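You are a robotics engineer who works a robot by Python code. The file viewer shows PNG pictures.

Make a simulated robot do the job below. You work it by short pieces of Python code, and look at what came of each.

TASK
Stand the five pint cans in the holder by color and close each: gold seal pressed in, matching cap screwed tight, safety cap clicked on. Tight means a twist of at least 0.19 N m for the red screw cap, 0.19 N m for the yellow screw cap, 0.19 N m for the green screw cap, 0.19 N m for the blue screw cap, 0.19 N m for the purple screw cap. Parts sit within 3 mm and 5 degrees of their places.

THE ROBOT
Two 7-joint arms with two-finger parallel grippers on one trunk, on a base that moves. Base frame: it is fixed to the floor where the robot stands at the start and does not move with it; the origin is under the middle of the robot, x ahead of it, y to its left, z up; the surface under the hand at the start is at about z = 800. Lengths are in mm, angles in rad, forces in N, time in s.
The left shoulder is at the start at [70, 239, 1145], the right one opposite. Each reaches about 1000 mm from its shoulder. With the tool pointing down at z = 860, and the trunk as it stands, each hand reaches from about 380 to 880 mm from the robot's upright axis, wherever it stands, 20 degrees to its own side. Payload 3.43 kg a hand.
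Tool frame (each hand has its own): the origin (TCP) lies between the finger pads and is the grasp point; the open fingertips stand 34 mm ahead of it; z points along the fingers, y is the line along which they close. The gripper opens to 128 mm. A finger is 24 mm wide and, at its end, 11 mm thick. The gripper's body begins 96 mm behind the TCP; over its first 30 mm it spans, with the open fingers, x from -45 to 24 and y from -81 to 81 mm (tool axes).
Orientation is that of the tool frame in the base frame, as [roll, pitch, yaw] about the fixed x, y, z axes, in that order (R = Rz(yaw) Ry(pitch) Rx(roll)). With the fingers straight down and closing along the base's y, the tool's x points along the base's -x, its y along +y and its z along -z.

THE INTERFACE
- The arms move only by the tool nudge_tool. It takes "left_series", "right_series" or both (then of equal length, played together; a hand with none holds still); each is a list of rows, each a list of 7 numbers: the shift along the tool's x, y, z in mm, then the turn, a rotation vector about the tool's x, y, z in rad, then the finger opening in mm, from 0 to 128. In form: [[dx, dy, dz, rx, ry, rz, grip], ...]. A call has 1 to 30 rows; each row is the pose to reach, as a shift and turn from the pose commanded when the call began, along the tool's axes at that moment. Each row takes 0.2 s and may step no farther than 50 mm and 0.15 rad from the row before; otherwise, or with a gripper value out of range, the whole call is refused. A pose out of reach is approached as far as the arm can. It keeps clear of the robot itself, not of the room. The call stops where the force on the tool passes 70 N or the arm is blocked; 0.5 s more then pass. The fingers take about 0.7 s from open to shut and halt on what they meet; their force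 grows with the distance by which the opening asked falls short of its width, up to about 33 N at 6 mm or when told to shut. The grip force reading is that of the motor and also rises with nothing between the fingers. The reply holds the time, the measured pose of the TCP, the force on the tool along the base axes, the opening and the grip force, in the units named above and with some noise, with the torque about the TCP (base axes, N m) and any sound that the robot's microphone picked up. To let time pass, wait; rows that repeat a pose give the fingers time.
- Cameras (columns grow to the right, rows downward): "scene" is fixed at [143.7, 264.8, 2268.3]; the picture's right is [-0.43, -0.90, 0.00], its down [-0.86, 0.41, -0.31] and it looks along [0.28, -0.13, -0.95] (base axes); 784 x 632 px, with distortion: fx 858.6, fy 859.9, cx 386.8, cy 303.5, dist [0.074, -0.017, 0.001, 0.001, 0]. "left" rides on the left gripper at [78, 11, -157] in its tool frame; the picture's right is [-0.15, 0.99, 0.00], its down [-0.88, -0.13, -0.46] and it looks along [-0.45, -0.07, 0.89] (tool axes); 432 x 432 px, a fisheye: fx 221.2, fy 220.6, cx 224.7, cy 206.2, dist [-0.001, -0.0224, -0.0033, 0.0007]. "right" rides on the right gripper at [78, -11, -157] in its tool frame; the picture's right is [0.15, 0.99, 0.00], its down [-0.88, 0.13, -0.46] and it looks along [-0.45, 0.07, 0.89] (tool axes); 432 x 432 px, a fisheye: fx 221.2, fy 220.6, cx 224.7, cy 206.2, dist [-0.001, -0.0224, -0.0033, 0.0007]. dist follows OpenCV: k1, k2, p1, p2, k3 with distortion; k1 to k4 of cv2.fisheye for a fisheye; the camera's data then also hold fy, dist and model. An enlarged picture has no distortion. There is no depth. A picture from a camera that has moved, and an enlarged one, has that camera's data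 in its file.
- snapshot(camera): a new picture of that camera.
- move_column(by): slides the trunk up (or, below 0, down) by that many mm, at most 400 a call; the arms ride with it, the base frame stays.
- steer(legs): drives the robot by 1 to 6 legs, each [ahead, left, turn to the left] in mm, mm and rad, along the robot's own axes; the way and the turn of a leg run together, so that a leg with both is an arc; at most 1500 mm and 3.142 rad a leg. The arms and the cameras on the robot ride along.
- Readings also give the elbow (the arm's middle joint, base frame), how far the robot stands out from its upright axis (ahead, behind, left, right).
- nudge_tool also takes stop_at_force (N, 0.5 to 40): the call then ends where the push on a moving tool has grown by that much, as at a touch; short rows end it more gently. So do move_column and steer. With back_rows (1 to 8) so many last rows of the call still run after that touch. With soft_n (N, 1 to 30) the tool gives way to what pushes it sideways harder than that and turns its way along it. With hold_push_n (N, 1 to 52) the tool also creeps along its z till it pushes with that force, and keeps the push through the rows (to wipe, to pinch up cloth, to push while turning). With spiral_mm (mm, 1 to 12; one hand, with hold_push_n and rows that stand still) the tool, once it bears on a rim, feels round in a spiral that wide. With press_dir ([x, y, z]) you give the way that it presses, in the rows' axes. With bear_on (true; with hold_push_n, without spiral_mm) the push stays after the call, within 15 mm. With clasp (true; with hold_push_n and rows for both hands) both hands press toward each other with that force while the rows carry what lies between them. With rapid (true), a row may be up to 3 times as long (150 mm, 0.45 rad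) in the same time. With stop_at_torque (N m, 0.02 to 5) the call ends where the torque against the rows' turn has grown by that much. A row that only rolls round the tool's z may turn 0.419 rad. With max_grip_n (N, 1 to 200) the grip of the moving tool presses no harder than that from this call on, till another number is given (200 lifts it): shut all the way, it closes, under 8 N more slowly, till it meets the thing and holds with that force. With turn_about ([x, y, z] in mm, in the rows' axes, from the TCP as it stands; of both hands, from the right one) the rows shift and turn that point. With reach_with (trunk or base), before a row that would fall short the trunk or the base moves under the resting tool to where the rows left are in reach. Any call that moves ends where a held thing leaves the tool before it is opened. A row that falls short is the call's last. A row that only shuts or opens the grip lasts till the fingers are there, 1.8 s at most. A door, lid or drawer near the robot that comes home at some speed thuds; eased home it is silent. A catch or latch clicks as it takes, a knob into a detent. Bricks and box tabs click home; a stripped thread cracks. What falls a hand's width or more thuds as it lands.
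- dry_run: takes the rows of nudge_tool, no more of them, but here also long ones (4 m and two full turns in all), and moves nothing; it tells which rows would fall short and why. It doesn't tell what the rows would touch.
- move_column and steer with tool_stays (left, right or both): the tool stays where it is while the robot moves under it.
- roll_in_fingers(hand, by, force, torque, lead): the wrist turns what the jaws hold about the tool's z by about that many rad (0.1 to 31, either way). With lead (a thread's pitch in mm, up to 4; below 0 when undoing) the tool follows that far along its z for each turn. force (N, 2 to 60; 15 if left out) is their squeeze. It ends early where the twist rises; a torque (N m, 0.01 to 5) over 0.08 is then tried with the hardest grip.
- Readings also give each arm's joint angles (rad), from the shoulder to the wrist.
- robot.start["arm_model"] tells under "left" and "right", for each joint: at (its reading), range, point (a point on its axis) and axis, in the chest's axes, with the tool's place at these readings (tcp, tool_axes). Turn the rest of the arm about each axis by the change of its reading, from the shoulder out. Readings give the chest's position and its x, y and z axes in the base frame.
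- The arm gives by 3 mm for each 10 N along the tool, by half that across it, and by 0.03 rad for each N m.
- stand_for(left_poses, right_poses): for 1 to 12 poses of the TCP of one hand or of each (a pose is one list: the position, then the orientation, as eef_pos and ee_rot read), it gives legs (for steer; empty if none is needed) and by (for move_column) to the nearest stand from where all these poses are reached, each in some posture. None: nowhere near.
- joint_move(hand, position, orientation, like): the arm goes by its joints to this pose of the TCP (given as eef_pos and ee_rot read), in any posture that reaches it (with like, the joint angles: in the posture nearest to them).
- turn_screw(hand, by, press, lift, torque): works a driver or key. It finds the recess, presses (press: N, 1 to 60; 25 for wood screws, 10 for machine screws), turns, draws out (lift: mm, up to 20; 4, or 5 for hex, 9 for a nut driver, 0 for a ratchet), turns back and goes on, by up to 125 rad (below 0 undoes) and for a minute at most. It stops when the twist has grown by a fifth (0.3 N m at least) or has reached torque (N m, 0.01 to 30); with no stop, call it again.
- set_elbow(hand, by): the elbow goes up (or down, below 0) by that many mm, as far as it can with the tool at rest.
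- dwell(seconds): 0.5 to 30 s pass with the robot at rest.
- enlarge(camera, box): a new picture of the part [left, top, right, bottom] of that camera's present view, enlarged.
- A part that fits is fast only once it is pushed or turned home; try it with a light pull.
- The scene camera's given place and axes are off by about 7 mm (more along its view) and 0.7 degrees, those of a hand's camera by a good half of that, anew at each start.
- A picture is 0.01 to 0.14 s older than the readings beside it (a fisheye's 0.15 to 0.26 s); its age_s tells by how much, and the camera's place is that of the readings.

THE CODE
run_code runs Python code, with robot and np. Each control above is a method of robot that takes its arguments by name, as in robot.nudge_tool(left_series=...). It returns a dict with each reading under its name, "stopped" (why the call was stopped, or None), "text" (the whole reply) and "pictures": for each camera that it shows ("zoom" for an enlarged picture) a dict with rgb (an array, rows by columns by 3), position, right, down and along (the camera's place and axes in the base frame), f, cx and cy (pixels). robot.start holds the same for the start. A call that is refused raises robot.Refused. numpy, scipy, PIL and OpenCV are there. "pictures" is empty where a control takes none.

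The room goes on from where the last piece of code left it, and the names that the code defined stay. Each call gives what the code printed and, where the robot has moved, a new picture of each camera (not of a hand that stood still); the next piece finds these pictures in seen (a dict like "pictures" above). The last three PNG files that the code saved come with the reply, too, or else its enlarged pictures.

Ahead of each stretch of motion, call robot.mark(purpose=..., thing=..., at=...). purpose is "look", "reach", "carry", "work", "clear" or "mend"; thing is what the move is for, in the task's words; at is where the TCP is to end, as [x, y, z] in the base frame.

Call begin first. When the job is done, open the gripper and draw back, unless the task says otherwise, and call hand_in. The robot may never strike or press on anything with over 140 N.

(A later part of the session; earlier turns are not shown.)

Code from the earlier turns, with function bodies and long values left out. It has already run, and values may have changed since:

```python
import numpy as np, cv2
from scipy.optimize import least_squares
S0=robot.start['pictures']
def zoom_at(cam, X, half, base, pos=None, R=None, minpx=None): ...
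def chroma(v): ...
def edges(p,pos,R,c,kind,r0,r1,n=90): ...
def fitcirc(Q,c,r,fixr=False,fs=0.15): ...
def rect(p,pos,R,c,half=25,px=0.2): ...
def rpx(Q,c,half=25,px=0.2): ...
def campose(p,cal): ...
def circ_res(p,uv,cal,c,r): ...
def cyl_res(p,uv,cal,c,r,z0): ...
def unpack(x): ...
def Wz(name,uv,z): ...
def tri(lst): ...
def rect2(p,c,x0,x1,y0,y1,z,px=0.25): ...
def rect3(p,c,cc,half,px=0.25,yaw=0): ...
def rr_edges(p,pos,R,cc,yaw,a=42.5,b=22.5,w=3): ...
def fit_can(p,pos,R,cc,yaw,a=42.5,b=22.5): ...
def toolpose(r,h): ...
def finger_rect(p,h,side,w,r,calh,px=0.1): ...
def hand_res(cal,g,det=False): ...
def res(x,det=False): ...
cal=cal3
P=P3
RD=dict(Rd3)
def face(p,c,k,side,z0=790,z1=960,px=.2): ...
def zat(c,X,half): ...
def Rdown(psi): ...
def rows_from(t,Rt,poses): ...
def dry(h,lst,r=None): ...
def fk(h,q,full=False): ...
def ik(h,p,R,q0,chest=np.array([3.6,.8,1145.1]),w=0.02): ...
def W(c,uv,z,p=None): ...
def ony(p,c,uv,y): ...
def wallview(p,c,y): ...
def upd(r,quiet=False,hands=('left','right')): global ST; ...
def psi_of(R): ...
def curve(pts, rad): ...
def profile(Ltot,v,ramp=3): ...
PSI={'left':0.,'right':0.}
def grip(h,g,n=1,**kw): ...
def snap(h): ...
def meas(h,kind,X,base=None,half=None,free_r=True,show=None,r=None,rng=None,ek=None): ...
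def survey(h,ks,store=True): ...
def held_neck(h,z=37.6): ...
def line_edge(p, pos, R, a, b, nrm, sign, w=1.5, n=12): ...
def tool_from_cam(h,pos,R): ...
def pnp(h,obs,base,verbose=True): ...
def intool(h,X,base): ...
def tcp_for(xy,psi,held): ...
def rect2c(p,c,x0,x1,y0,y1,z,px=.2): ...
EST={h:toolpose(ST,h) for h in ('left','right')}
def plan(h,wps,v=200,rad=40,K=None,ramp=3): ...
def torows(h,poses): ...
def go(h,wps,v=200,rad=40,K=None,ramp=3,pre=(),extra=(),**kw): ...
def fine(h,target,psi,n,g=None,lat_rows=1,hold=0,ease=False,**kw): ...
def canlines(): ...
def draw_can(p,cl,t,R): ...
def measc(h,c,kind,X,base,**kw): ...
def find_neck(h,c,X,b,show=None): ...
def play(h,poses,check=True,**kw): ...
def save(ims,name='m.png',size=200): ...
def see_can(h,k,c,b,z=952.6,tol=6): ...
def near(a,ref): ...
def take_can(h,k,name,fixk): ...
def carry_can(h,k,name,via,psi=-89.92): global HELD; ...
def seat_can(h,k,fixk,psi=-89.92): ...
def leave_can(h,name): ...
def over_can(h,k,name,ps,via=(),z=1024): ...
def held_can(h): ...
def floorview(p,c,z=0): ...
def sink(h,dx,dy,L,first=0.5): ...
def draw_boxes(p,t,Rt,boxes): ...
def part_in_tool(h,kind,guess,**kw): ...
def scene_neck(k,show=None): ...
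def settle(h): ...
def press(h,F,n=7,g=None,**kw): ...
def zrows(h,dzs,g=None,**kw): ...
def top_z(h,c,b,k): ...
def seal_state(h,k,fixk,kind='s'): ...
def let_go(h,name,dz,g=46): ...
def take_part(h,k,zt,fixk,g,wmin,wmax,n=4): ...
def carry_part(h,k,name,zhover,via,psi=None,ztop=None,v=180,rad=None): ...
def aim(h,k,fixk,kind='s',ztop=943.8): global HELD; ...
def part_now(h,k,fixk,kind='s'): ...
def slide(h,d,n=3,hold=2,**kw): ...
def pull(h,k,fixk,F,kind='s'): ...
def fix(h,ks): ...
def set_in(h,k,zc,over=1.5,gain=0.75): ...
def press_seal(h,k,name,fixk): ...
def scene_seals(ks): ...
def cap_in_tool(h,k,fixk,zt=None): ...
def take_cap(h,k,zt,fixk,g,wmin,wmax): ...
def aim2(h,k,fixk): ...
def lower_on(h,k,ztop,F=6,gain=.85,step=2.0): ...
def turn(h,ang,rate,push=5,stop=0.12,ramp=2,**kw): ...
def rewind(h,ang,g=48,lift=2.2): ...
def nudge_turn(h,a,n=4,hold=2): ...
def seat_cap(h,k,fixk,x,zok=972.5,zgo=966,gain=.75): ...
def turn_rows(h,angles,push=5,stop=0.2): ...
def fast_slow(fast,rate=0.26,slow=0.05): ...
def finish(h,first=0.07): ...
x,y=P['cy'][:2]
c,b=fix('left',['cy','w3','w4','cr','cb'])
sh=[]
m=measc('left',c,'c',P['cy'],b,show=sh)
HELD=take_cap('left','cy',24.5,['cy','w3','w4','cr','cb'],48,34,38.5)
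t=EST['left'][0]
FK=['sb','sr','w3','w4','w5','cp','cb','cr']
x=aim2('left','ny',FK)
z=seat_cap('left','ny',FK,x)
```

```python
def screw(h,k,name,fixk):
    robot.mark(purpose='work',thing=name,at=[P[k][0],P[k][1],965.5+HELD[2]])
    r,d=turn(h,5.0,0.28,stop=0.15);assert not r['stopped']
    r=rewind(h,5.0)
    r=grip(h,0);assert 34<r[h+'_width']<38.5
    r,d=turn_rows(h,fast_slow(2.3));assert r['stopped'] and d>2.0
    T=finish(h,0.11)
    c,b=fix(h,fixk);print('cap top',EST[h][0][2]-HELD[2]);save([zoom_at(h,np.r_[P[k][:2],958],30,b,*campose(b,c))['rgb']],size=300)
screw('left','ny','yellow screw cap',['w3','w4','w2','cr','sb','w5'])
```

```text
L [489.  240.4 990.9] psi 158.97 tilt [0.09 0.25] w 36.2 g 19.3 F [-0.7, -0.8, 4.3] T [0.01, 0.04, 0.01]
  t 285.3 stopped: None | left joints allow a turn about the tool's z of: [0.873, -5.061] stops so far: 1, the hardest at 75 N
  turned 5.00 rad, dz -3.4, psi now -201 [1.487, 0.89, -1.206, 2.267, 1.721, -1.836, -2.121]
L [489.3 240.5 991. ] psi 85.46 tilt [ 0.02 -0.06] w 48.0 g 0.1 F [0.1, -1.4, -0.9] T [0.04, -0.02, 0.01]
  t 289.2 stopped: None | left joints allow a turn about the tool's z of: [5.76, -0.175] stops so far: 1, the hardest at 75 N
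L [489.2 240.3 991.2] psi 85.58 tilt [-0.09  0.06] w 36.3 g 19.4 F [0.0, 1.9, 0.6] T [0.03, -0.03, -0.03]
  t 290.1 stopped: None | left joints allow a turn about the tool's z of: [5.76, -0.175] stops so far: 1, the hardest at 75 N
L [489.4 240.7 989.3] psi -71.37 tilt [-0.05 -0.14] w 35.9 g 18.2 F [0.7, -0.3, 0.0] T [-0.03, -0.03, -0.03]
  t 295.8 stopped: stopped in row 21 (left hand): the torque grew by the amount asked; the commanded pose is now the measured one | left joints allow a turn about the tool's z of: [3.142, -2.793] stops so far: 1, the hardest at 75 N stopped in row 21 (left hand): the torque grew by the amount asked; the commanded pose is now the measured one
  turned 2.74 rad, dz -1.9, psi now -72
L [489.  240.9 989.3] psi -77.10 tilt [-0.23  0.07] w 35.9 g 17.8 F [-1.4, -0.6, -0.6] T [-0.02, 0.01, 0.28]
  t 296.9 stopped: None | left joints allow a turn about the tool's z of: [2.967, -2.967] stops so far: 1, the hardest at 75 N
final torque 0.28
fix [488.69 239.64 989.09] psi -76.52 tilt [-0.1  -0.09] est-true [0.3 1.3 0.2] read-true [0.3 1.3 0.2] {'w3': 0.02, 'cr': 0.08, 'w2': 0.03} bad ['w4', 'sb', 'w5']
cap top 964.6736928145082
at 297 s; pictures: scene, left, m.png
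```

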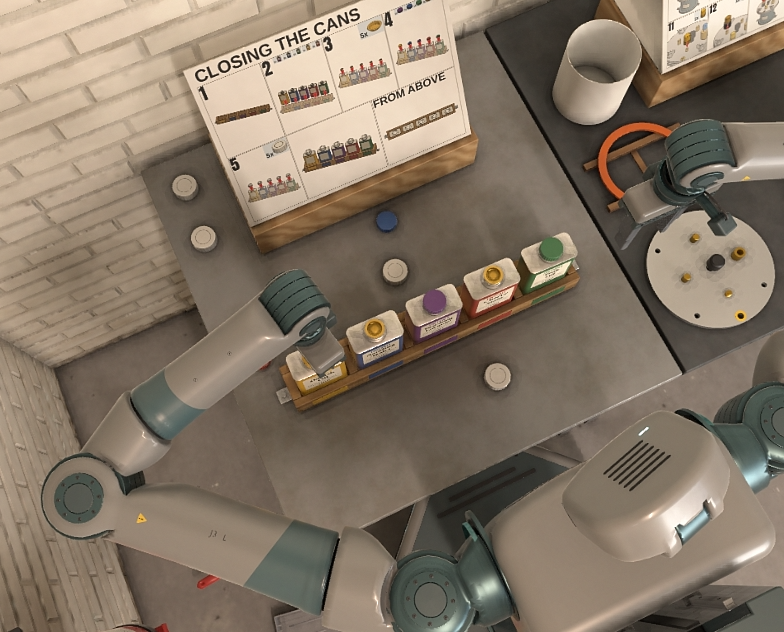

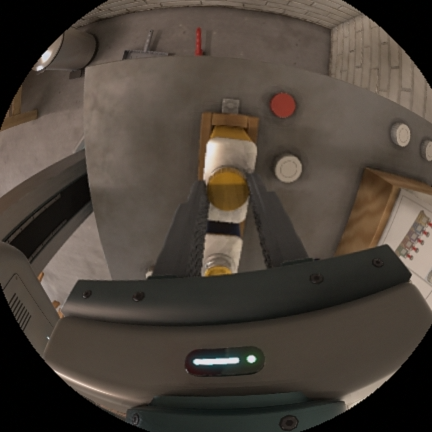

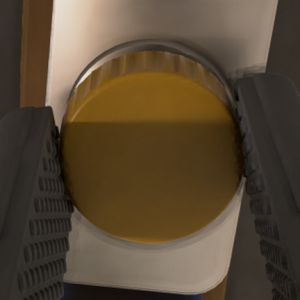

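```python
def fetch_cap(h,k,name,via,psi,fixk,zt=24.5,g0=52,g=48,wmin=34,wmax=38.5,zh=857,ztop=1018):
    global HELD
    t=EST[h][0];x,y=P[k][:2];robot.mark(purpose='reach',thing=name,at=[x,y,P[k][2]+zt])
    wp=[(t[0],t[1],ztop)]+list(via)+[(x,y,zh,psi,g0)]
    go(h,wp,v=180,rad=[14]+[35]*len(via),ramp=4);settle(h)
    c,b=fix(h,[k]+fixk)
    sh=[];m=measc(h,c,k[0],P[k],b,show=sh);print((m['c']-P[k]).round(2),m['n']);save(sh,size=200);assert np.linalg.norm(m['c']-P[k])<2 and m['n']>45
    HELD=take_cap(h,k,zt,[k]+fixk,g,wmin,wmax)
r=let_go('left','yellow screw cap',0,52)
fetch_cap('left','cr','red screw cap',[(P['cr'][0],P['cr'][1],1010,0,52)],0,['w3','w2','w4'])
t=EST['left'][0]
carry_part('left','nr','red screw cap',1004+HELD[2]-22.9,[(t[0],t[1],900,0),(565,200,1025,15),(535,-10,1025,45)],psi=50,rad=[40,60,40],ztop=1024)
FK=['sb','w3','w4','w5','cp','cb']
x=aim2('left','nr',FK)
```

```text
L [489.3 241.2 989.6] psi -77.44 tilt [-0.31 -0.07] w 51.8 g 0.0 F [-0.5, -1.0, -0.6] T [0.01, -0.01, -0.02]
  t 297.5 stopped: None | left joints allow a turn about the tool's z of: [2.967, -2.967] stops so far: 1, the hardest at 75 N
L [566.3 322.2 857. ] psi -1.07 tilt [ 0.28 -0.21] w 51.8 g 0.0 F [0.0, 0.9, 0.2] T [0.0, -0.02, 0.01]
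  t 301.8 stopped: None | left joints allow a turn about the tool's z of: [3.84, -1.92] stops so far: 1, the hardest at 75 N
L [566.4 322.7 857.1] psi -1.07 tilt [ 0.28 -0.21] w 51.8 g 0.1 F [1.5, -0.5, 0.1] T [-0.02, 0.01, 0.0]
  t 302.3 stopped: None | stops so far: 1, the hardest at 75 N
fix [566.2  321.95 856.93] psi -1.25 tilt [ 0.09 -0.28] est-true [-2.   0.9  0.1] read-true [0.2 0.7 0.2] {'cr': 0.1, 'w3': 0.02, 'w4': 0.04} bad ['w2']
[ 0.09 -0.12  0.  ] 81
L [564.6 323.9 840.1] psi 0.26 tilt [-0.12  0.43] w 48.0 g 0.0 F [-0.5, 0.0, -0.1] T [0.0, -0.02, -0.01]
  t 304.0 stopped: None | left joints allow a turn about the tool's z of: [4.014, -1.92] stops so far: 1, the hardest at 75 N
fix [563.9  322.93 840.  ] psi 0.18 tilt [-0.01  0.37] est-true [ 0.3 -0.1 -0.6] read-true [0.7 1.  0.1] {'cr': 0.17, 'w3': 0.03, 'w4': 0.04} bad ['w2']
cr in tool [-0.58 -0.35 25.14] 79
L [565.3 324.4 840.1] psi 0.32 tilt [0.11 0.32] w 36.2 g 20.0 F [0.2, -0.6, 0.9] T [0.0, -0.01, -0.05]
  t 305.2 stopped: None | left joints allow a turn about the tool's z of: [4.014, -1.92] stops so far: 1, the hardest at 75 N
fix [565.3  322.15 839.01] psi 0.15 tilt [0.07 0.26] est-true [-0.9  0.5  1. ] read-true [0.  2.3 1.1] {'w3': 0.03, 'w4': 0.07} bad ['w2']
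cr in tool [ 0.5   0.   24.15] 74
L [ 488.9  -69.8 1006.7] psi 49.94 tilt [-0.14 -0.11] w 36.2 g 19.1 F [-0.1, 0.5, -0.7] T [-0.02, 0.03, 0.0]
  t 310.5 stopped: None | left joints allow a turn about the tool's z of: [5.585, -0.349] stops so far: 1, the hardest at 75 N
L [ 488.8  -69.7 1006.7] psi 49.94 tilt [-0.14 -0.11] w 36.2 g 19.5 F [-0.8, 0.5, -0.2] T [0.0, 0.0, 0.02]
  t 311.0 stopped: None | stops so far: 1, the hardest at 75 N
fix [ 488.36  -69.53 1007.06] psi 49.80 tilt [-0.19 -0.22] est-true [ 0.6 -1.6 -1.8] read-true [ 0.4 -0.2 -0.4] {'w4': 0.04, 'w5': 0.03} bad ['sb', 'w3', 'cp', 'cb']
part [487.96 -70.   982.91] neck [488.59 -71.46 961.6 ] can top [488.53 -71.63   1.55  42.97  23.02]
at 311 s; pictures: scene, left, m.png
```

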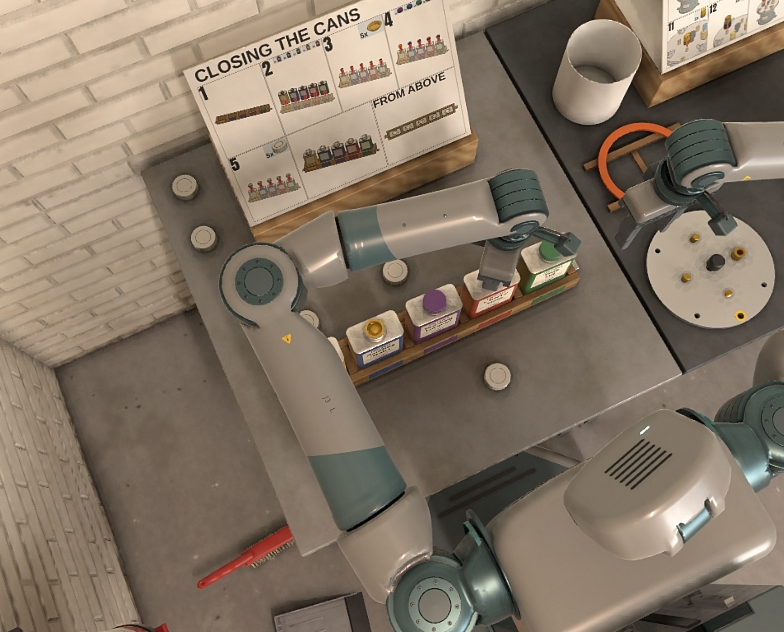

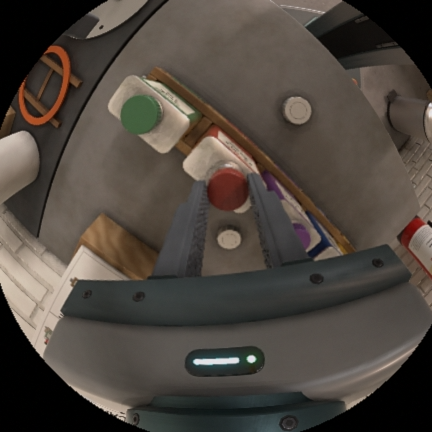

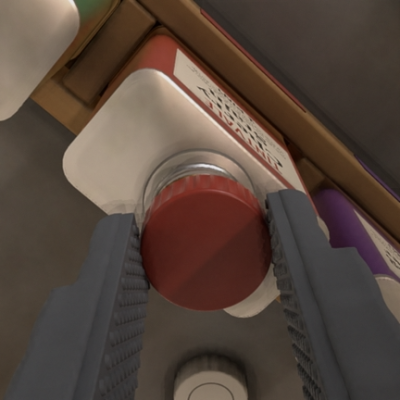

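```python
z=seat_cap('left','nr',['w4','w5'],x,gain=.6);print(z)
screw('left','nr','red screw cap',['w3','w4','sb','w5','cb'])
```

```text
L [ 490.   -70.1 1001.9] psi 50.34 tilt [-0.06  0.43] w 36.2 g 19.1 F [0.0, 0.5, -0.6] T [-0.02, 0.0, -0.01]
  t 312.9 stopped: stopped in row 7 (left hand): the force on the tool changed by as much as was asked; the commanded pose now lies on the row's line, as far along as the tool got | left joints allow a turn about the tool's z of: [5.585, -0.349] stops so far: 1, the hardest at 75 N stopped in row 7 (left hand): the force on the tool changed by as much as was asked; the commanded pose now lies on the row's line, as far along as the tool got
fix [ 489.87  -71.45 1000.73] psi 50.30 tilt [-0.06  0.41] est-true [0.1 1.4 1.2] read-true [0.1 1.4 1.2] {'w4': 0.03, 'w5': 0.04} bad []
part [489.53 -71.66 976.58] neck [488.53 -71.63 961.6 ] can top [488.49 -71.92   1.55  42.99  23.02]
L [489.4 -69.8 995.3] psi 49.94 tilt [ 0.14 -0.42] w 36.2 g 19.8 F [0.8, -1.6, 0.5] T [-0.05, -0.02, 0.0]
  t 314.7 stopped: stopped in row 7 (left hand): the force on the tool changed by as much as was asked; the commanded pose now lies on the row's line, as far along as the tool got | left joints allow a turn about the tool's z of: [5.585, -0.349] stops so far: 1, the hardest at 75 N stopped in row 7 (left hand): the force on the tool changed by as much as was asked; the commanded pose now lies on the row's line, as far along as the tool got
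fix [488.09 -71.9  995.57] psi 49.75 tilt [ 0.16 -0.37] est-true [ 1.3  2.1 -0.3] read-true [ 1.3  2.1 -0.3] {'w4': 0.03, 'w5': 0.04} bad []
part [487.83 -72.43 971.43] neck [488.49 -71.92 961.6 ] can top [488.32 -72.07   1.56  43.02  23.05]
971.4279398632975
L [489.8 -70.9 991. ] psi 123.16 tilt [ 0.11 -0.34] w 36.2 g 19.4 F [1.3, -0.6, 4.6] T [-0.07, 0.09, 0.04]
  t 319.4 stopped: None | left joints allow a turn about the tool's z of: [0.524, -6.109] stops so far: 1, the hardest at 75 N
  turned 5.01 rad, dz -4.3, psi now -237 [1.546, 0.115, -1.318, 1.923, 1.628, -1.808, -2.321]
L [489.1 -71.6 993.7] psi 49.94 tilt [ 0.28 -0.16] w 47.9 g 0.0 F [-0.7, -0.4, -1.1] T [0.0, 0.0, 0.01]
  t 323.4 stopped: None | left joints allow a turn about the tool's z of: [5.585, -1.222] stops so far: 1, the hardest at 75 N
L [489.2 -72.  993.9] psi 50.11 tilt [0.22 0.12] w 36.1 g 19.1 F [-0.6, 0.1, 0.2] T [0.01, 0.01, -0.05]
  t 324.4 stopped: None | left joints allow a turn about the tool's z of: [5.585, -1.222] stops so far: 1, the hardest at 75 N
L [490.  -70.9 991.5] psi -102.02 tilt [-0.1  -0.33] w 35.8 g 19.0 F [-0.8, -0.7, 0.5] T [-0.02, -0.02, 0.0]
  t 329.7 stopped: stopped in row 19 (left hand): the torque grew by the amount asked; the commanded pose is now the measured one | left joints allow a turn about the tool's z of: [2.967, -3.84] stops so far: 1, the hardest at 75 N stopped in row 19 (left hand): the torque grew by the amount asked; the commanded pose is now the measured one
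  turned 2.66 rad, dz -2.4, psi now -102
L [489.7 -70.9 991.4] psi -107.46 tilt [-0.01 -0.54] w 35.8 g 18.7 F [-2.3, -0.5, 2.1] T [-0.01, 0.01, 0.28]
  t 330.9 stopped: None | left joints allow a turn about the tool's z of: [2.793, -3.142] stops so far: 1, the hardest at 75 N
final torque 0.28
fix [488.68 -71.77 992.05] psi -107.36 tilt [-0.02 -0.5 ] est-true [ 1.   0.9 -0.6] read-true [ 1.   0.9 -0.6] {'w4': 0.04, 'w5': 0.04, 'cb': 0.13} bad []
cap top 967.9001623710063
at 331 s; pictures: scene, left, m.png
```

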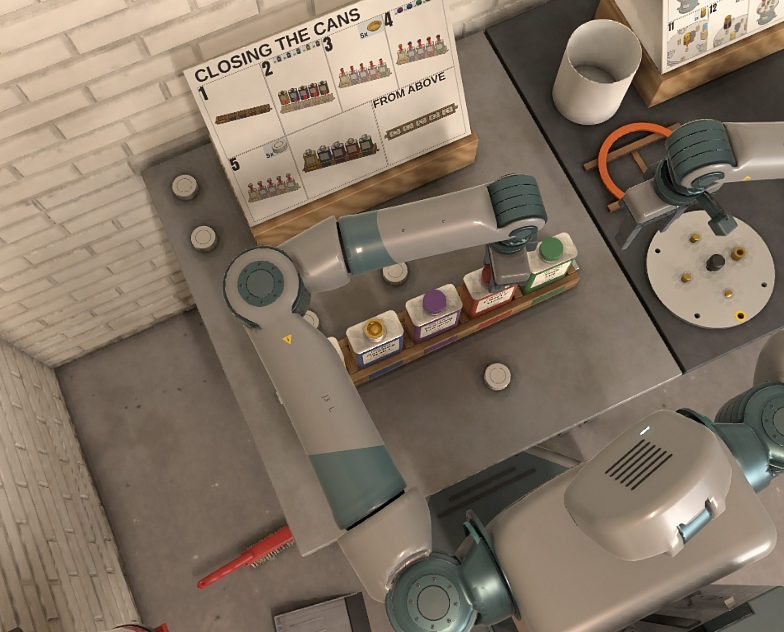

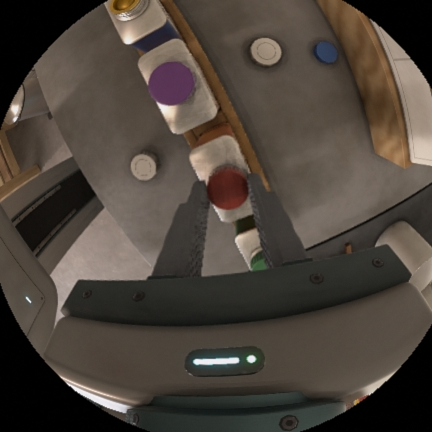

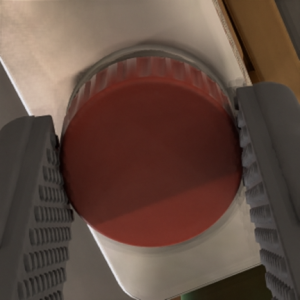

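```python
r=let_go('left','red screw cap',0,52)
fetch_cap('left','cb','blue screw cap',[(570,-38,1014,-55,52),(P['cb'][0],P['cb'][1],905,0,52)],0,['w4','w3'])
t=EST['left'][0]
carry_part('left','nb','blue screw cap',1004+HELD[2]-22.9,[(t[0],t[1],875,0),(565,95,1023,50)],psi=72,rad=[25,40],ztop=1023)
FK=['w3','w4','w5','cp']
x=aim2('left','nb',FK)
```

```text
L [490.3 -71.1 991. ] psi -107.92 tilt [-0.09 -0.39] w 51.9 g 0.1 F [-0.7, -0.5, 0.0] T [0.0, -0.01, -0.01]
  t 331.5 stopped: None | left joints allow a turn about the tool's z of: [2.793, -3.142] stops so far: 1, the hardest at 75 N
L [704.1  16.3 855.4] psi -0.78 tilt [ 0.11 -0.04] w 51.9 g 0.1 F [0.4, 0.0, 0.3] T [-0.02, 0.02, 0.03]
  t 336.4 stopped: None | left joints allow a turn about the tool's z of: [4.014, -1.92] stops so far: 1, the hardest at 75 N
L [704.2  16.4 855.2] psi -0.78 tilt [ 0.11 -0.04] w 51.9 g 0.1 F [0.2, -0.7, -0.5] T [0.0, 0.01, -0.02]
  t 336.9 stopped: None | stops so far: 1, the hardest at 75 N
fix [704.95  15.91 857.59] psi -0.88 tilt [0.13 0.02] est-true [-2.2  1.2 -0.6] read-true [-0.7  0.5 -2.4] {'cb': 0.17, 'w4': 0.05, 'w3': 0.02} bad []
[0.27 0.14 0.  ] 82
L [703.   17.2 838.8] psi 0.32 tilt [-0.    0.15] w 47.8 g 0.0 F [0.0, 0.0, -0.4] T [0.01, 0.0, 0.01]
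  t 338.6 stopped: None | left joints allow a turn about the tool's z of: [4.014, -1.92] stops so far: 1, the hardest at 75 N
fix [702.2   16.64 839.78] psi 0.19 tilt [0.03 0.14] est-true [ 0.6  0.5 -0.4] read-true [ 0.8  0.6 -1. ] {'w4': 0.03, 'cb': 0.14} bad []
cb in tool [-0.51  0.61 24.93] 79
L [704.5  16.7 837.8] psi 0.26 tilt [-0.35  0.43] w 35.8 g 19.2 F [-0.1, 0.2, -0.5] T [0.01, 0.0, 0.02]
  t 339.7 stopped: None | left joints allow a turn about the tool's z of: [4.014, -1.92] stops so far: 1, the hardest at 75 N
fix [702.86  16.06 839.98] psi 0.21 tilt [-0.1   0.24] est-true [-0.3  1.1 -0.2] read-true [ 1.6  0.6 -2.2] {'w4': 0.07, 'w3': 0.02} bad []
cb in tool [-4.100e-01 -2.000e-02  2.512e+01] 71
L [ 485.4  139.5 1004.5] psi 71.88 tilt [-0.04 -0.23] w 35.8 g 19.7 F [-1.5, -0.6, 0.2] T [-0.01, 0.02, 0.03]
  t 343.8 stopped: None | left joints allow a turn about the tool's z of: [5.76, -0.175] stops so far: 1, the hardest at 75 N
L [ 485.3  139.7 1004.3] psi 71.88 tilt [-0.04 -0.23] w 35.8 g 19.8 F [0.2, -0.2, -0.8] T [-0.01, 0.0, -0.03]
  t 344.3 stopped: None | stops so far: 1, the hardest at 75 N
fix [ 485.55  139.16 1005.35] psi 71.73 tilt [-0.08 -0.29] est-true [ 2.3 -2.7  0.9] read-true [-0.3  0.5 -1.1] {'w4': 0.03, 'w5': 0.03, 'cp': 0.15} bad ['w3']
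part [485.67 139.41 980.23] neck [488.01 136.85 961.6 ] can top [488.26 136.8    1.56  42.98  22.98]
at 344 s; pictures: scene, left, m.png
```

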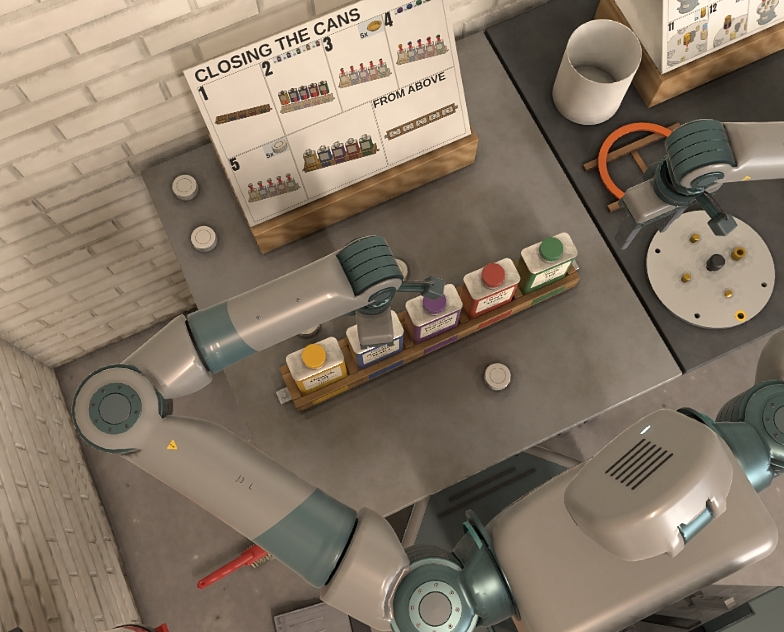

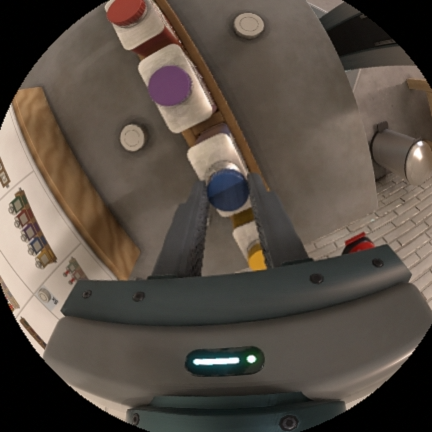

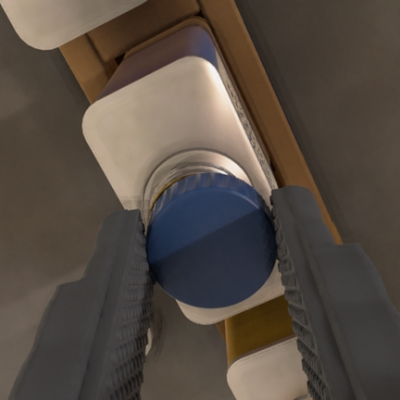

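```python
z=seat_cap('left','nb',['w4','w5','cp'],x,gain=.7);print(z)
screw('left','nb','blue screw cap',['w3','w4','w5','w2'])
```

```text
L [489.9 136.  994.2] psi 72.40 tilt [0.02 0.36] w 35.8 g 19.5 F [0.5, 0.6, -0.2] T [0.03, 0.05, -0.01]
  t 346.5 stopped: stopped in row 9 (left hand): the force on the tool changed by as much as was asked; the commanded pose now lies on the row's line, as far along as the tool got | left joints allow a turn about the tool's z of: [5.76, -0.175] stops so far: 1, the hardest at 75 N stopped in row 9 (left hand): the force on the tool changed by as much as was asked; the commanded pose now lies on the row's line, as far along as the tool got
fix [488.5  135.94 995.03] psi 72.19 tilt [0.05 0.23] est-true [ 1.4  0.1 -0.8] read-true [ 1.4  0.1 -0.8] {'w4': 0.04, 'w5': 0.03, 'cp': 0.11} bad []
part [488.67 136.42 969.91] neck [488.26 136.8  961.6 ] can top [488.72 136.43   1.56  43.    22.99]
969.9078690115202
L [489.6 136.2 991.6] psi 146.31 tilt [ 0.09 -0.17] w 35.8 g 19.3 F [0.3, 0.1, 3.1] T [-0.06, 0.0, 0.04]
  t 351.1 stopped: None | left joints allow a turn about the tool's z of: [0.873, -5.061] stops so far: 1, the hardest at 75 N
  turned 4.99 rad, dz -2.6, psi now -214 [1.51, 0.625, -1.26, 2.234, 1.696, -1.817, -2.114]
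L [489.3 136.2 991.5] psi 72.51 tilt [0.21 0.36] w 47.4 g 0.0 F [0.5, -0.3, -0.5] T [0.03, -0.01, 0.02]
  t 355.2 stopped: None | left joints allow a turn about the tool's z of: [5.76, -0.175] stops so far: 1, the hardest at 75 N
L [489.6 135.8 991.1] psi 72.51 tilt [0.11 0.45] w 36.2 g 19.6 F [-0.2, 1.2, -0.5] T [-0.03, -0.1, 0.01]
  t 356.0 stopped: None | left joints allow a turn about the tool's z of: [5.76, -0.175] stops so far: 1, the hardest at 75 N
L [489.1 136.9 989.4] psi -77.44 tilt [-0.02  0.23] w 35.9 g 18.8 F [-0.2, -0.4, 0.6] T [-0.01, -0.03, -0.05]
  t 360.5 stopped: stopped in row 18 (left hand): the torque grew by the amount asked; the commanded pose is now the measured one | left joints allow a turn about the tool's z of: [3.142, -2.793] stops so far: 1, the hardest at 75 N stopped in row 18 (left hand): the torque grew by the amount asked; the commanded pose is now the measured one
  turned 2.62 rad, dz -1.7, psi now -78
L [489.2 137.3 989.5] psi -82.60 tilt [-0.09  0.39] w 35.9 g 19.0 F [-2.6, -1.1, 0.3] T [-0.05, 0.09, 0.22]
  t 361.5 stopped: None | left joints allow a turn about the tool's z of: [3.142, -2.967] stops so far: 1, the hardest at 75 N
L [489.2 137.  989.6] psi -84.55 tilt [0.07 0.18] w 35.9 g 18.9 F [-0.7, 0.5, -0.1] T [-0.03, -0.03, 0.23]
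  t 362.4 stopped: None | left joints allow a turn about the tool's z of: [3.142, -2.967] stops so far: 1, the hardest at 75 N
L [489.3 137.3 989.6] psi -86.32 tilt [-0.1   0.11] w 36.0 g 18.8 F [-1.8, -2.9, -0.5] T [-0.07, 0.11, 0.24]
  t 363.3 stopped: None | left joints allow a turn about the tool's z of: [2.967, -2.967] stops so far: 1, the hardest at 75 N
L [488.8 137.2 989.5] psi -88.04 tilt [0.03 0.12] w 36.0 g 18.5 F [-0.8, 0.2, 2.4] T [0.0, 0.11, 0.29]
  t 364.2 stopped: None | left joints allow a turn about the tool's z of: [2.967, -2.967] stops so far: 1, the hardest at 75 N
final torque 0.29
fix [488.81 136.45 989.63] psi -87.89 tilt [0.12 0.15] est-true [-0.   0.7 -0.1] read-true [-0.   0.7 -0.1] {'w3': 0.03, 'w4': 0.05, 'w2': 0.03} bad ['w5']
cap top 964.5115346900553
at 364 s; pictures: scene, left, m.png
```

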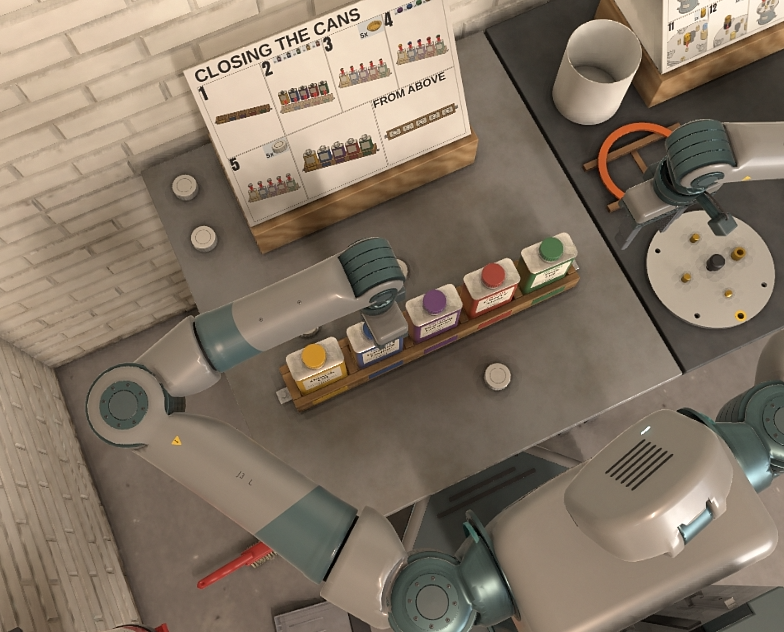

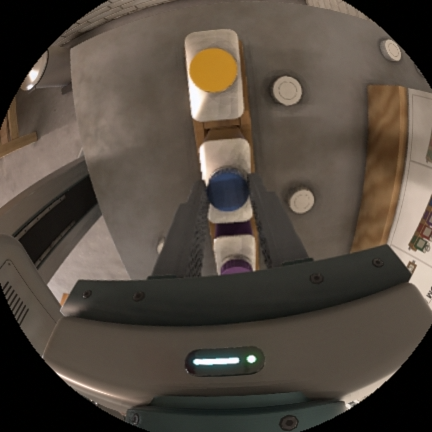

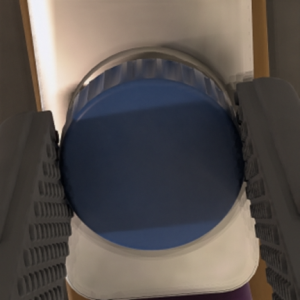

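```python
r=let_go('left','blue screw cap',0,58)
t=EST['left'][0];x,y=P['w3'][:2];robot.mark(purpose='reach',thing='safety cap',at=[x,y,844])
r=go('left',[(t[0],t[1],1018),(x,y,1010,0,60),(x,y,862,0,60)],v=180,rad=[14,35],ramp=4,max_grip_n=200);r=settle('left')
sh=[]
cr_,br=fix('right',['w5','w4'])
for k in 'ybprg':
    m=meas('scene','c',np.r_[P['n'+k][:2],965.3],S0['scene'],show=sh);print(k,m['c'].round(2),m['n'],end=' ')
    if m['n']>50: P['c'+k]=m['c'].copy();P['n'+k][:2]=m['c'][:2]
    if k in 'prg':
        m2=measc('right',cr_,'c',P['c'+k],br,show=sh)
        f=lambda q:np.r_[cyl_res(m['p'],m['uv'],cal['scene'],q,RD['c'],q[2]-13.5),cyl_res(m2['p'],m2['uv'],cr_,q,RD['c'],q[2]-13.5)]
        print('two views',least_squares(f,P['c'+k],loss='cauchy',f_scale=.2).x.round(2),m2['n'],end='')
    print()
save(sh,size=180)
```

```text
L [490.3 137.1 989. ] psi -88.33 tilt [0.03 0.23] w 58.1 g 0.1 F [0.3, 0.5, 0.5] T [-0.02, -0.01, 0.01]
  t 364.8 stopped: None | left joints allow a turn about the tool's z of: [2.967, -2.967] stops so far: 1, the hardest at 75 N
L [589.7 226.8 861.4] psi -0.49 tilt [-0.17 -0.02] w 59.9 g 0.0 F [-0.5, -0.9, -0.2] T [0.01, -0.02, 0.01]
  t 370.0 stopped: None | left joints allow a turn about the tool's z of: [4.014, -1.745] stops so far: 1, the hardest at 75 N
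L [589.8 226.7 861.4] psi -0.49 tilt [-0.17 -0.02] w 59.9 g 0.0 F [-0.7, -0.5, -0.5] T [0.01, -0.03, 0.01]
  t 370.5 stopped: None | stops so far: 1, the hardest at 75 N
fix [ 445.61 -304.56 1020.43] psi -0.72 tilt [-0.06  0.2 ] est-true [-0.6 -0.4 -0.4] read-true [-1.1  0.7 -2.3] {'w5': 0.04, 'w4': 0.03} bad []
y [488.23 240.39 965.3 ] 71 
b [488.29 136.16 965.3 ] 79 
p [488.42  32.42 965.3 ] 77 two views [488.24  32.58 966.41] 49
r [488.54 -71.47 965.3 ] 74 two views [488.53 -71.32 966.16] 58
g [ 488.63 -175.96  965.3 ] 74 two views [ 489.27 -175.96  965.69] 78
at 371 s; pictures: scene, left, m.png
```

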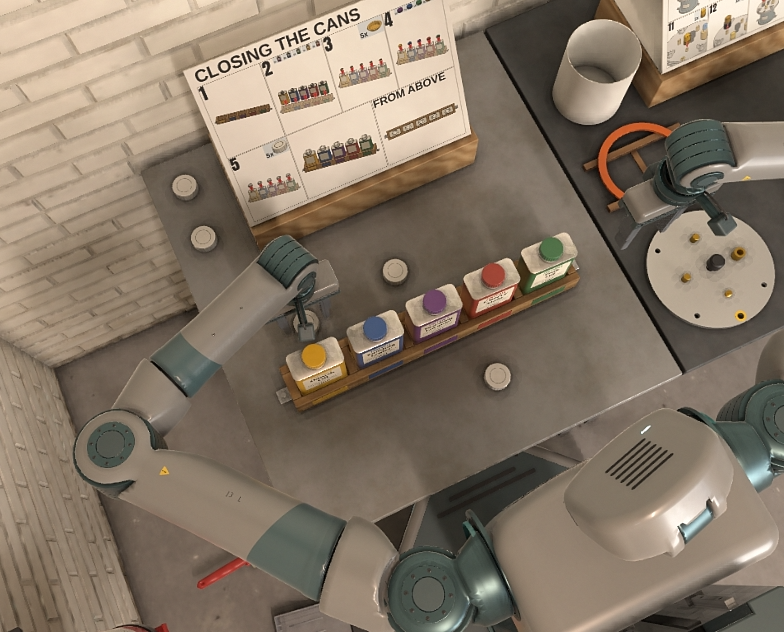

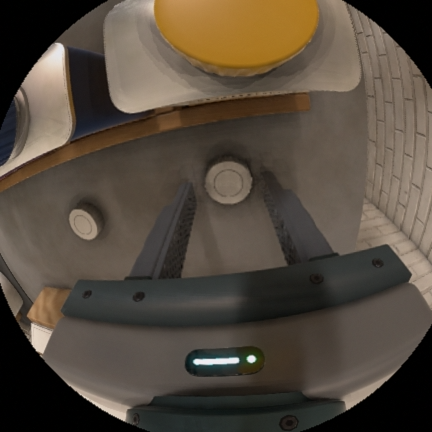

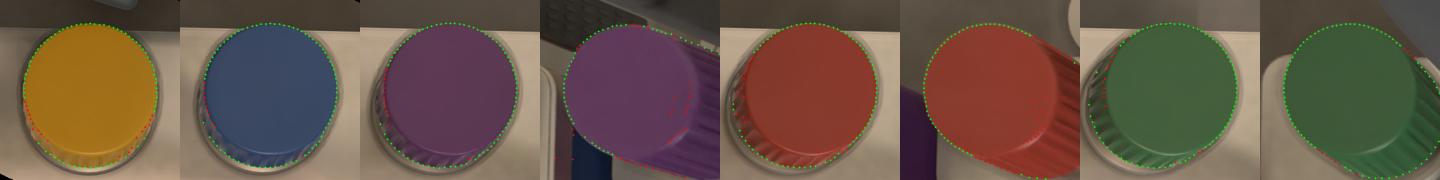

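```python
def take_white(h,k,fixk,zt=24.0):
    c,b=fix(h,[k]+fixk)
    sh=[];m=measc(h,c,'w',P[k],b,show=sh);print((m['c']-P[k]).round(2),m['n']);assert np.linalg.norm(m['c']-P[k])<2 and m['n']>60
    r=fine(h,P[k]+[0,0,zt],np.degrees(PSI[h]),6,g=55,lat_rows=2,ease=True,stop_at_force=5);assert not r['stopped']
    r=grip(h,0);assert 41<r[h+'_width']<46.5
    v,m,sh=part_in_tool(h,'w',[0,0,zt]);save(sh,size=200);assert np.linalg.norm(v[:2])<3.5;return v
HELD=take_white('left','w3',['w4'])
t=EST['left'][0]
carry_part('left','np','safety cap for the purple can',989+HELD[2],[(t[0],t[1],900,0),(562,165,1028,0)],psi=0,rad=[30,45],ztop=1028)
FK=['cb','cr','cy','cg','w5','w4']
x=aim('left','np',FK,'w')
```

```text
fix [589.21 224.76 861.37] psi -0.74 tilt [-0.03 -0.06] est-true [-1.9  1.   0.6] read-true [0.6 1.9 0. ] {'w3': 0.02, 'w4': 0.04} bad []
[ 0.02 -0.04  0.  ] 90
L [587.6 225.5 844.3] psi -0.09 tilt [-0.17  0.09] w 54.8 g 0.1 F [-0.6, -1.0, 0.0] T [0.01, 0.0, 0.04]
  t 372.2 stopped: None | left joints allow a turn about the tool's z of: [4.189, -1.745] stops so far: 1, the hardest at 75 N
L [587.3 225.3 844.4] psi 0.15 tilt [-0.4   0.09] w 42.2 g 33.4 F [0.6, 0.4, -0.6] T [0.01, -0.02, 0.01]
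  t 373.2 stopped: None | left joints allow a turn about the tool's z of: [4.189, -1.745] stops so far: 1, the hardest at 75 N
w in tool [-1.090e+00 -2.000e-02  2.367e+01] n 90
L [ 487.3   31.5 1011.1] psi 0.09 tilt [-0.11  0.21] w 42.2 g 32.5 F [-0.1, 0.4, -0.3] T [-0.02, 0.03, 0.0]
  t 376.3 stopped: None | left joints allow a turn about the tool's z of: [4.712, -2.094] stops so far: 1, the hardest at 75 N
L [ 487.3   31.4 1010.9] psi 0.09 tilt [-0.11  0.21] w 42.2 g 32.6 F [0.2, 0.3, 0.3] T [0.04, 0.0, 0.03]
  t 376.8 stopped: None | stops so far: 1, the hardest at 75 N
fix [ 486.86   30.92 1011.34] psi 0.03 tilt [-0.04  0.02] est-true [0.5 1.5 1.3] read-true [ 0.4  0.5 -0.4] {'cb': 0.18, 'cr': 0.23, 'cy': 0.24, 'w5': 0.05, 'w4': 0.04} bad ['cg']
w in tool [-1.48  0.04 24.1 ] n 90
part [488.33  30.97 987.24] neck [488.42  32.42 961.6 ] can top [488.34  32.43   1.54  43.01  23.16]
at 377 s; pictures: scene, left, m.png
```

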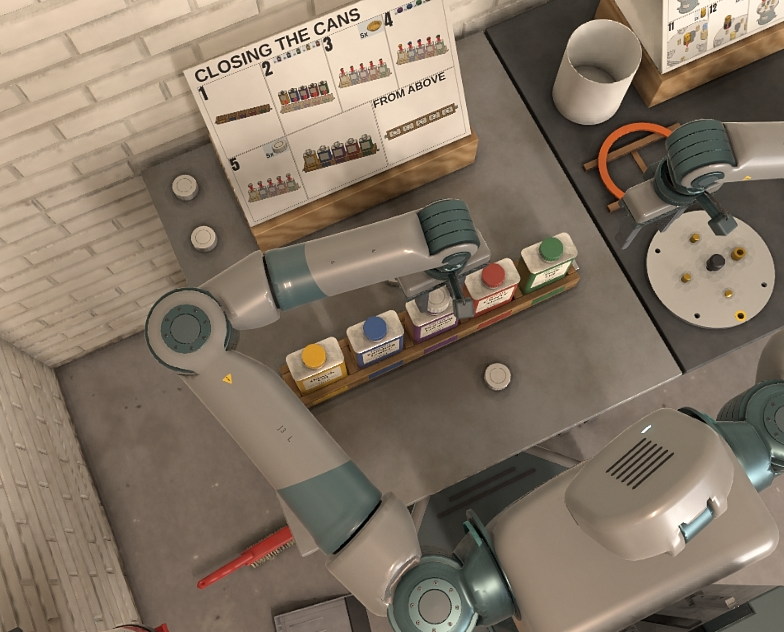

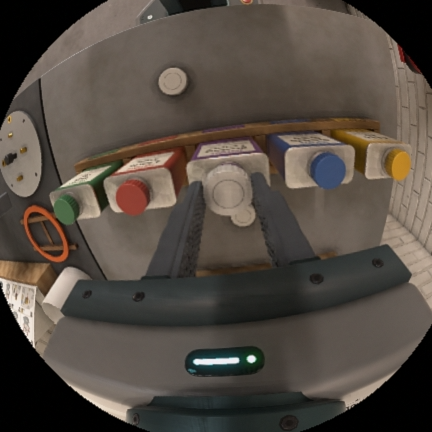

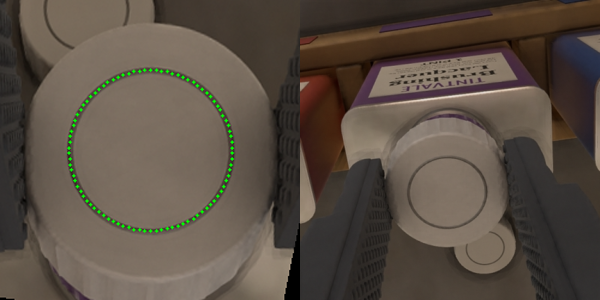

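```python
def seat_white(h,k,fixk,x,gain=.7):
    for i in range(3):
        assert np.linalg.norm(x[:2]-P[k][:2])<2.5
        P[k][:2]=(x[:2]+P[k][:2])/2
        r=lower_on(h,k,965,gain=gain if i==0 else 1.0,step=2.2)
        if not r['stopped']: settle(h)
        x=aim(h,k,fixk,'w');t,Rt=EST[h];z=(t+Rt@HELD)[2]
        if z<980: return z
    raise RuntimeError('not on')
z=seat_white('left','np',FK,x)
```

```text
L [ 488.5   32.2 1008.8] psi 0.09 tilt [-0.11  0.21] w 42.2 g 32.3 F [0.5, 0.0, 0.6] T [0.01, -0.01, 0.0]
  t 378.2 stopped: stopped in row 4 (left hand): the force on the tool changed by as much as was asked; the commanded pose now lies on the row's line, as far along as the tool got | left joints allow a turn about the tool's z of: [4.712, -2.094] stops so far: 1, the hardest at 75 N stopped in row 4 (left hand): the force on the tool changed by as much as was asked; the commanded pose now lies on the row's line, as far along as the tool got
fix [ 487.8    31.58 1009.3 ] psi 0.03 tilt [-0.13  0.02] est-true [ 0.7  0.6 -0.5] read-true [ 0.7  0.6 -0.5] {'cb': 0.14, 'cr': 0.23, 'cy': 0.23, 'w5': 0.06, 'w4': 0.06} bad ['cg']
w in tool [-1.510e+00  2.000e-02  2.413e+01] n 90
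part [489.26  31.6  985.16] neck [488.38  32.43 961.6 ] can top [488.7   32.38   1.54  42.98  23.6 ]
L [ 487.    33.2 1008.7] psi 0.09 tilt [-0.11  0.21] w 42.2 g 32.6 F [0.1, -0.8, -0.5] T [0.01, -0.02, 0.04]
  t 379.4 stopped: stopped in row 3 (left hand): the force on the tool changed by as much as was asked; the commanded pose now lies on the row's line, as far along as the tool got | left joints allow a turn about the tool's z of: [4.712, -2.094] stops so far: 1, the hardest at 75 N stopped in row 3 (left hand): the force on the tool changed by as much as was asked; the commanded pose now lies on the row's line, as far along as the tool got
fix [ 487.72   32.16 1009.34] psi 0.03 tilt [-0.06  0.01] est-true [-0.7  1.  -0.6] read-true [-0.7  1.  -0.6] {'cb': 0.14, 'cr': 0.28, 'cy': 0.26, 'w5': 0.05, 'w4': 0.07} bad ['cg']
w in tool [-1.52  0.06 24.13] n 90
part [489.21  32.22 985.21] neck [488.54  32.4  961.6 ] can top [488.94  32.41   1.55  42.99  23.78]
L [486.3  33.6 995.2] psi 0.21 tilt [ 0.23 -0.03] w 42.2 g 33.1 F [1.7, 0.3, 0.4] T [0.01, -0.01, -0.03]
  t 382.0 stopped: stopped in row 10 (left hand): the force on the tool changed by as much as was asked; the commanded pose now lies on the row's line, as far along as the tool got | left joints allow a turn about the tool's z of: [4.712, -1.222] stops so far: 1, the hardest at 75 N stopped in row 10 (left hand): the force on the tool changed by as much as was asked; the commanded pose now lies on the row's line, as far along as the tool got
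fix [485.82  32.93 995.51] psi 0.06 tilt [ 0.39 -0.01] est-true [ 0.5  0.7 -0.3] read-true [ 0.5  0.7 -0.3] {'cr': 0.39, 'w5': 0.04, 'w4': 0.04, 'cb': 0.15} bad ['cy', 'cg']
w in tool [-1.38  0.05 23.78] n 90
part [487.36  32.97 971.74] neck [488.74  32.41 961.6 ] can top [488.81  32.61   1.55  42.97  23.9 ]
at 382 s; pictures: scene, left, m.png
```

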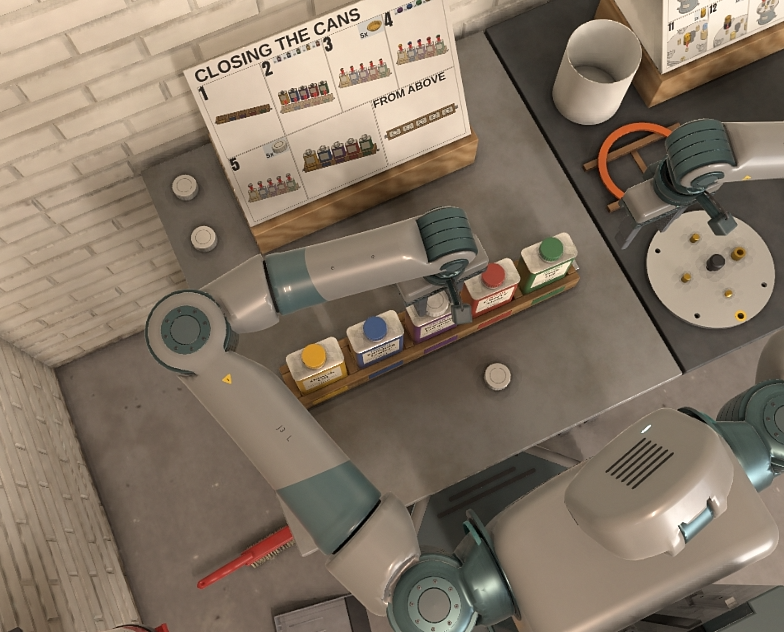

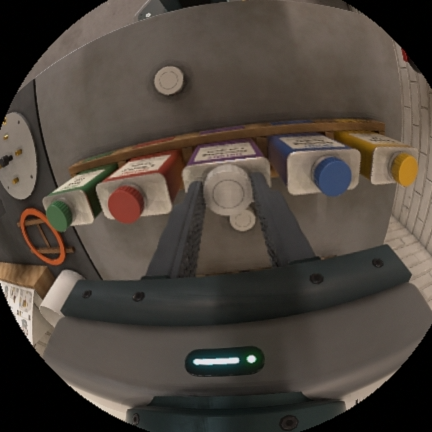

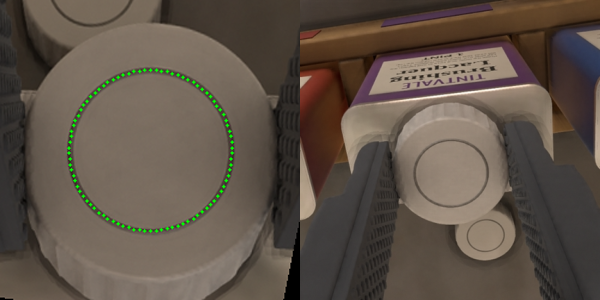

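```python
robot.mark(purpose='work',thing='safety cap on the purple can',at=[487,33,992])
r=press('left',36,n=8);X=part_now('left','np',FK,'w')
```

```text
L [488.5  32.8 989.5] psi 0.21 tilt [0.86 0.15] w 42.2 g 33.3 F [0.2, 2.8, 31.3] T [0.08, -0.09, -0.03]
  t 384.0 stopped: None | left joints allow a turn about the tool's z of: [4.712, -1.222] heard: snap stops so far: 1, the hardest at 75 N
fix [486.07  32.64 990.68] psi 0.08 tilt [0.92 0.16] est-true [ 2.4  0.2 -1.2] read-true [ 2.4  0.2 -1.2] {'cr': 0.32, 'w5': 0.03, 'w4': 0.03, 'cb': 0.17} bad ['cy', 'cg']
w in tool [-1.850e+00  1.000e-02  2.108e+01] n 90
centre [488.26  32.71 969.64] neck [488.74  32.41 961.6 ]
at 384 s; pictures: scene, left, m.png
```

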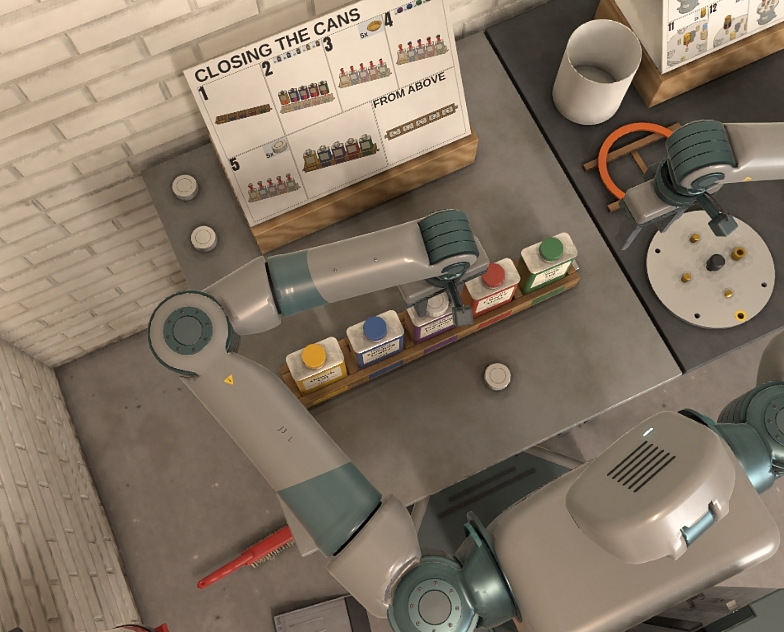

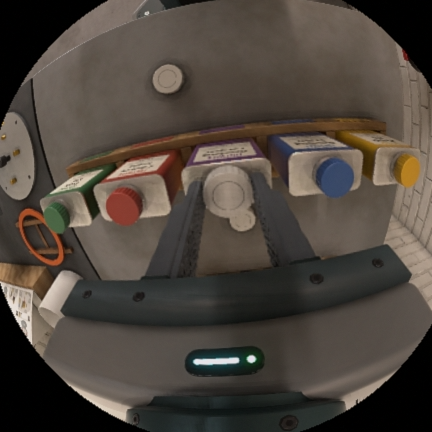

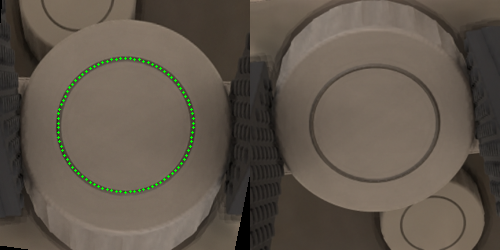

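```python
HELD=np.array([-1.85,0,20.5]);P['np'][:2]=(488.3,32.6)
f,X=pull('left','np',FK,31.3,'w')
```

```text
L [485.5  33.8 994.2] psi 0.26 tilt [0.57 0.27] w 42.2 g 33.0 F [1.8, 0.1, -3.9] T [0.01, -0.19, 0.03]
  t 385.7 stopped: None | left joints allow a turn about the tool's z of: [4.712, -1.222] stops so far: 1, the hardest at 75 N
  mean force [1.38, 0.49, -4.25]
fix [485.35  33.05 995.3 ] psi 0.13 tilt [0.72 0.16] est-true [ 0.1  0.8 -1.1] read-true [ 0.1  0.8 -1.1] {'cb': 0.17, 'cr': 0.2, 'cy': 0.22, 'w5': 0.05, 'w4': 0.06} bad ['cg']
w in tool [-1.8   0.03 20.32] n 90
centre [487.4   33.14 975.01] neck [488.3  32.6 961.6]
at 386 s; pictures: scene, left, m.png
```

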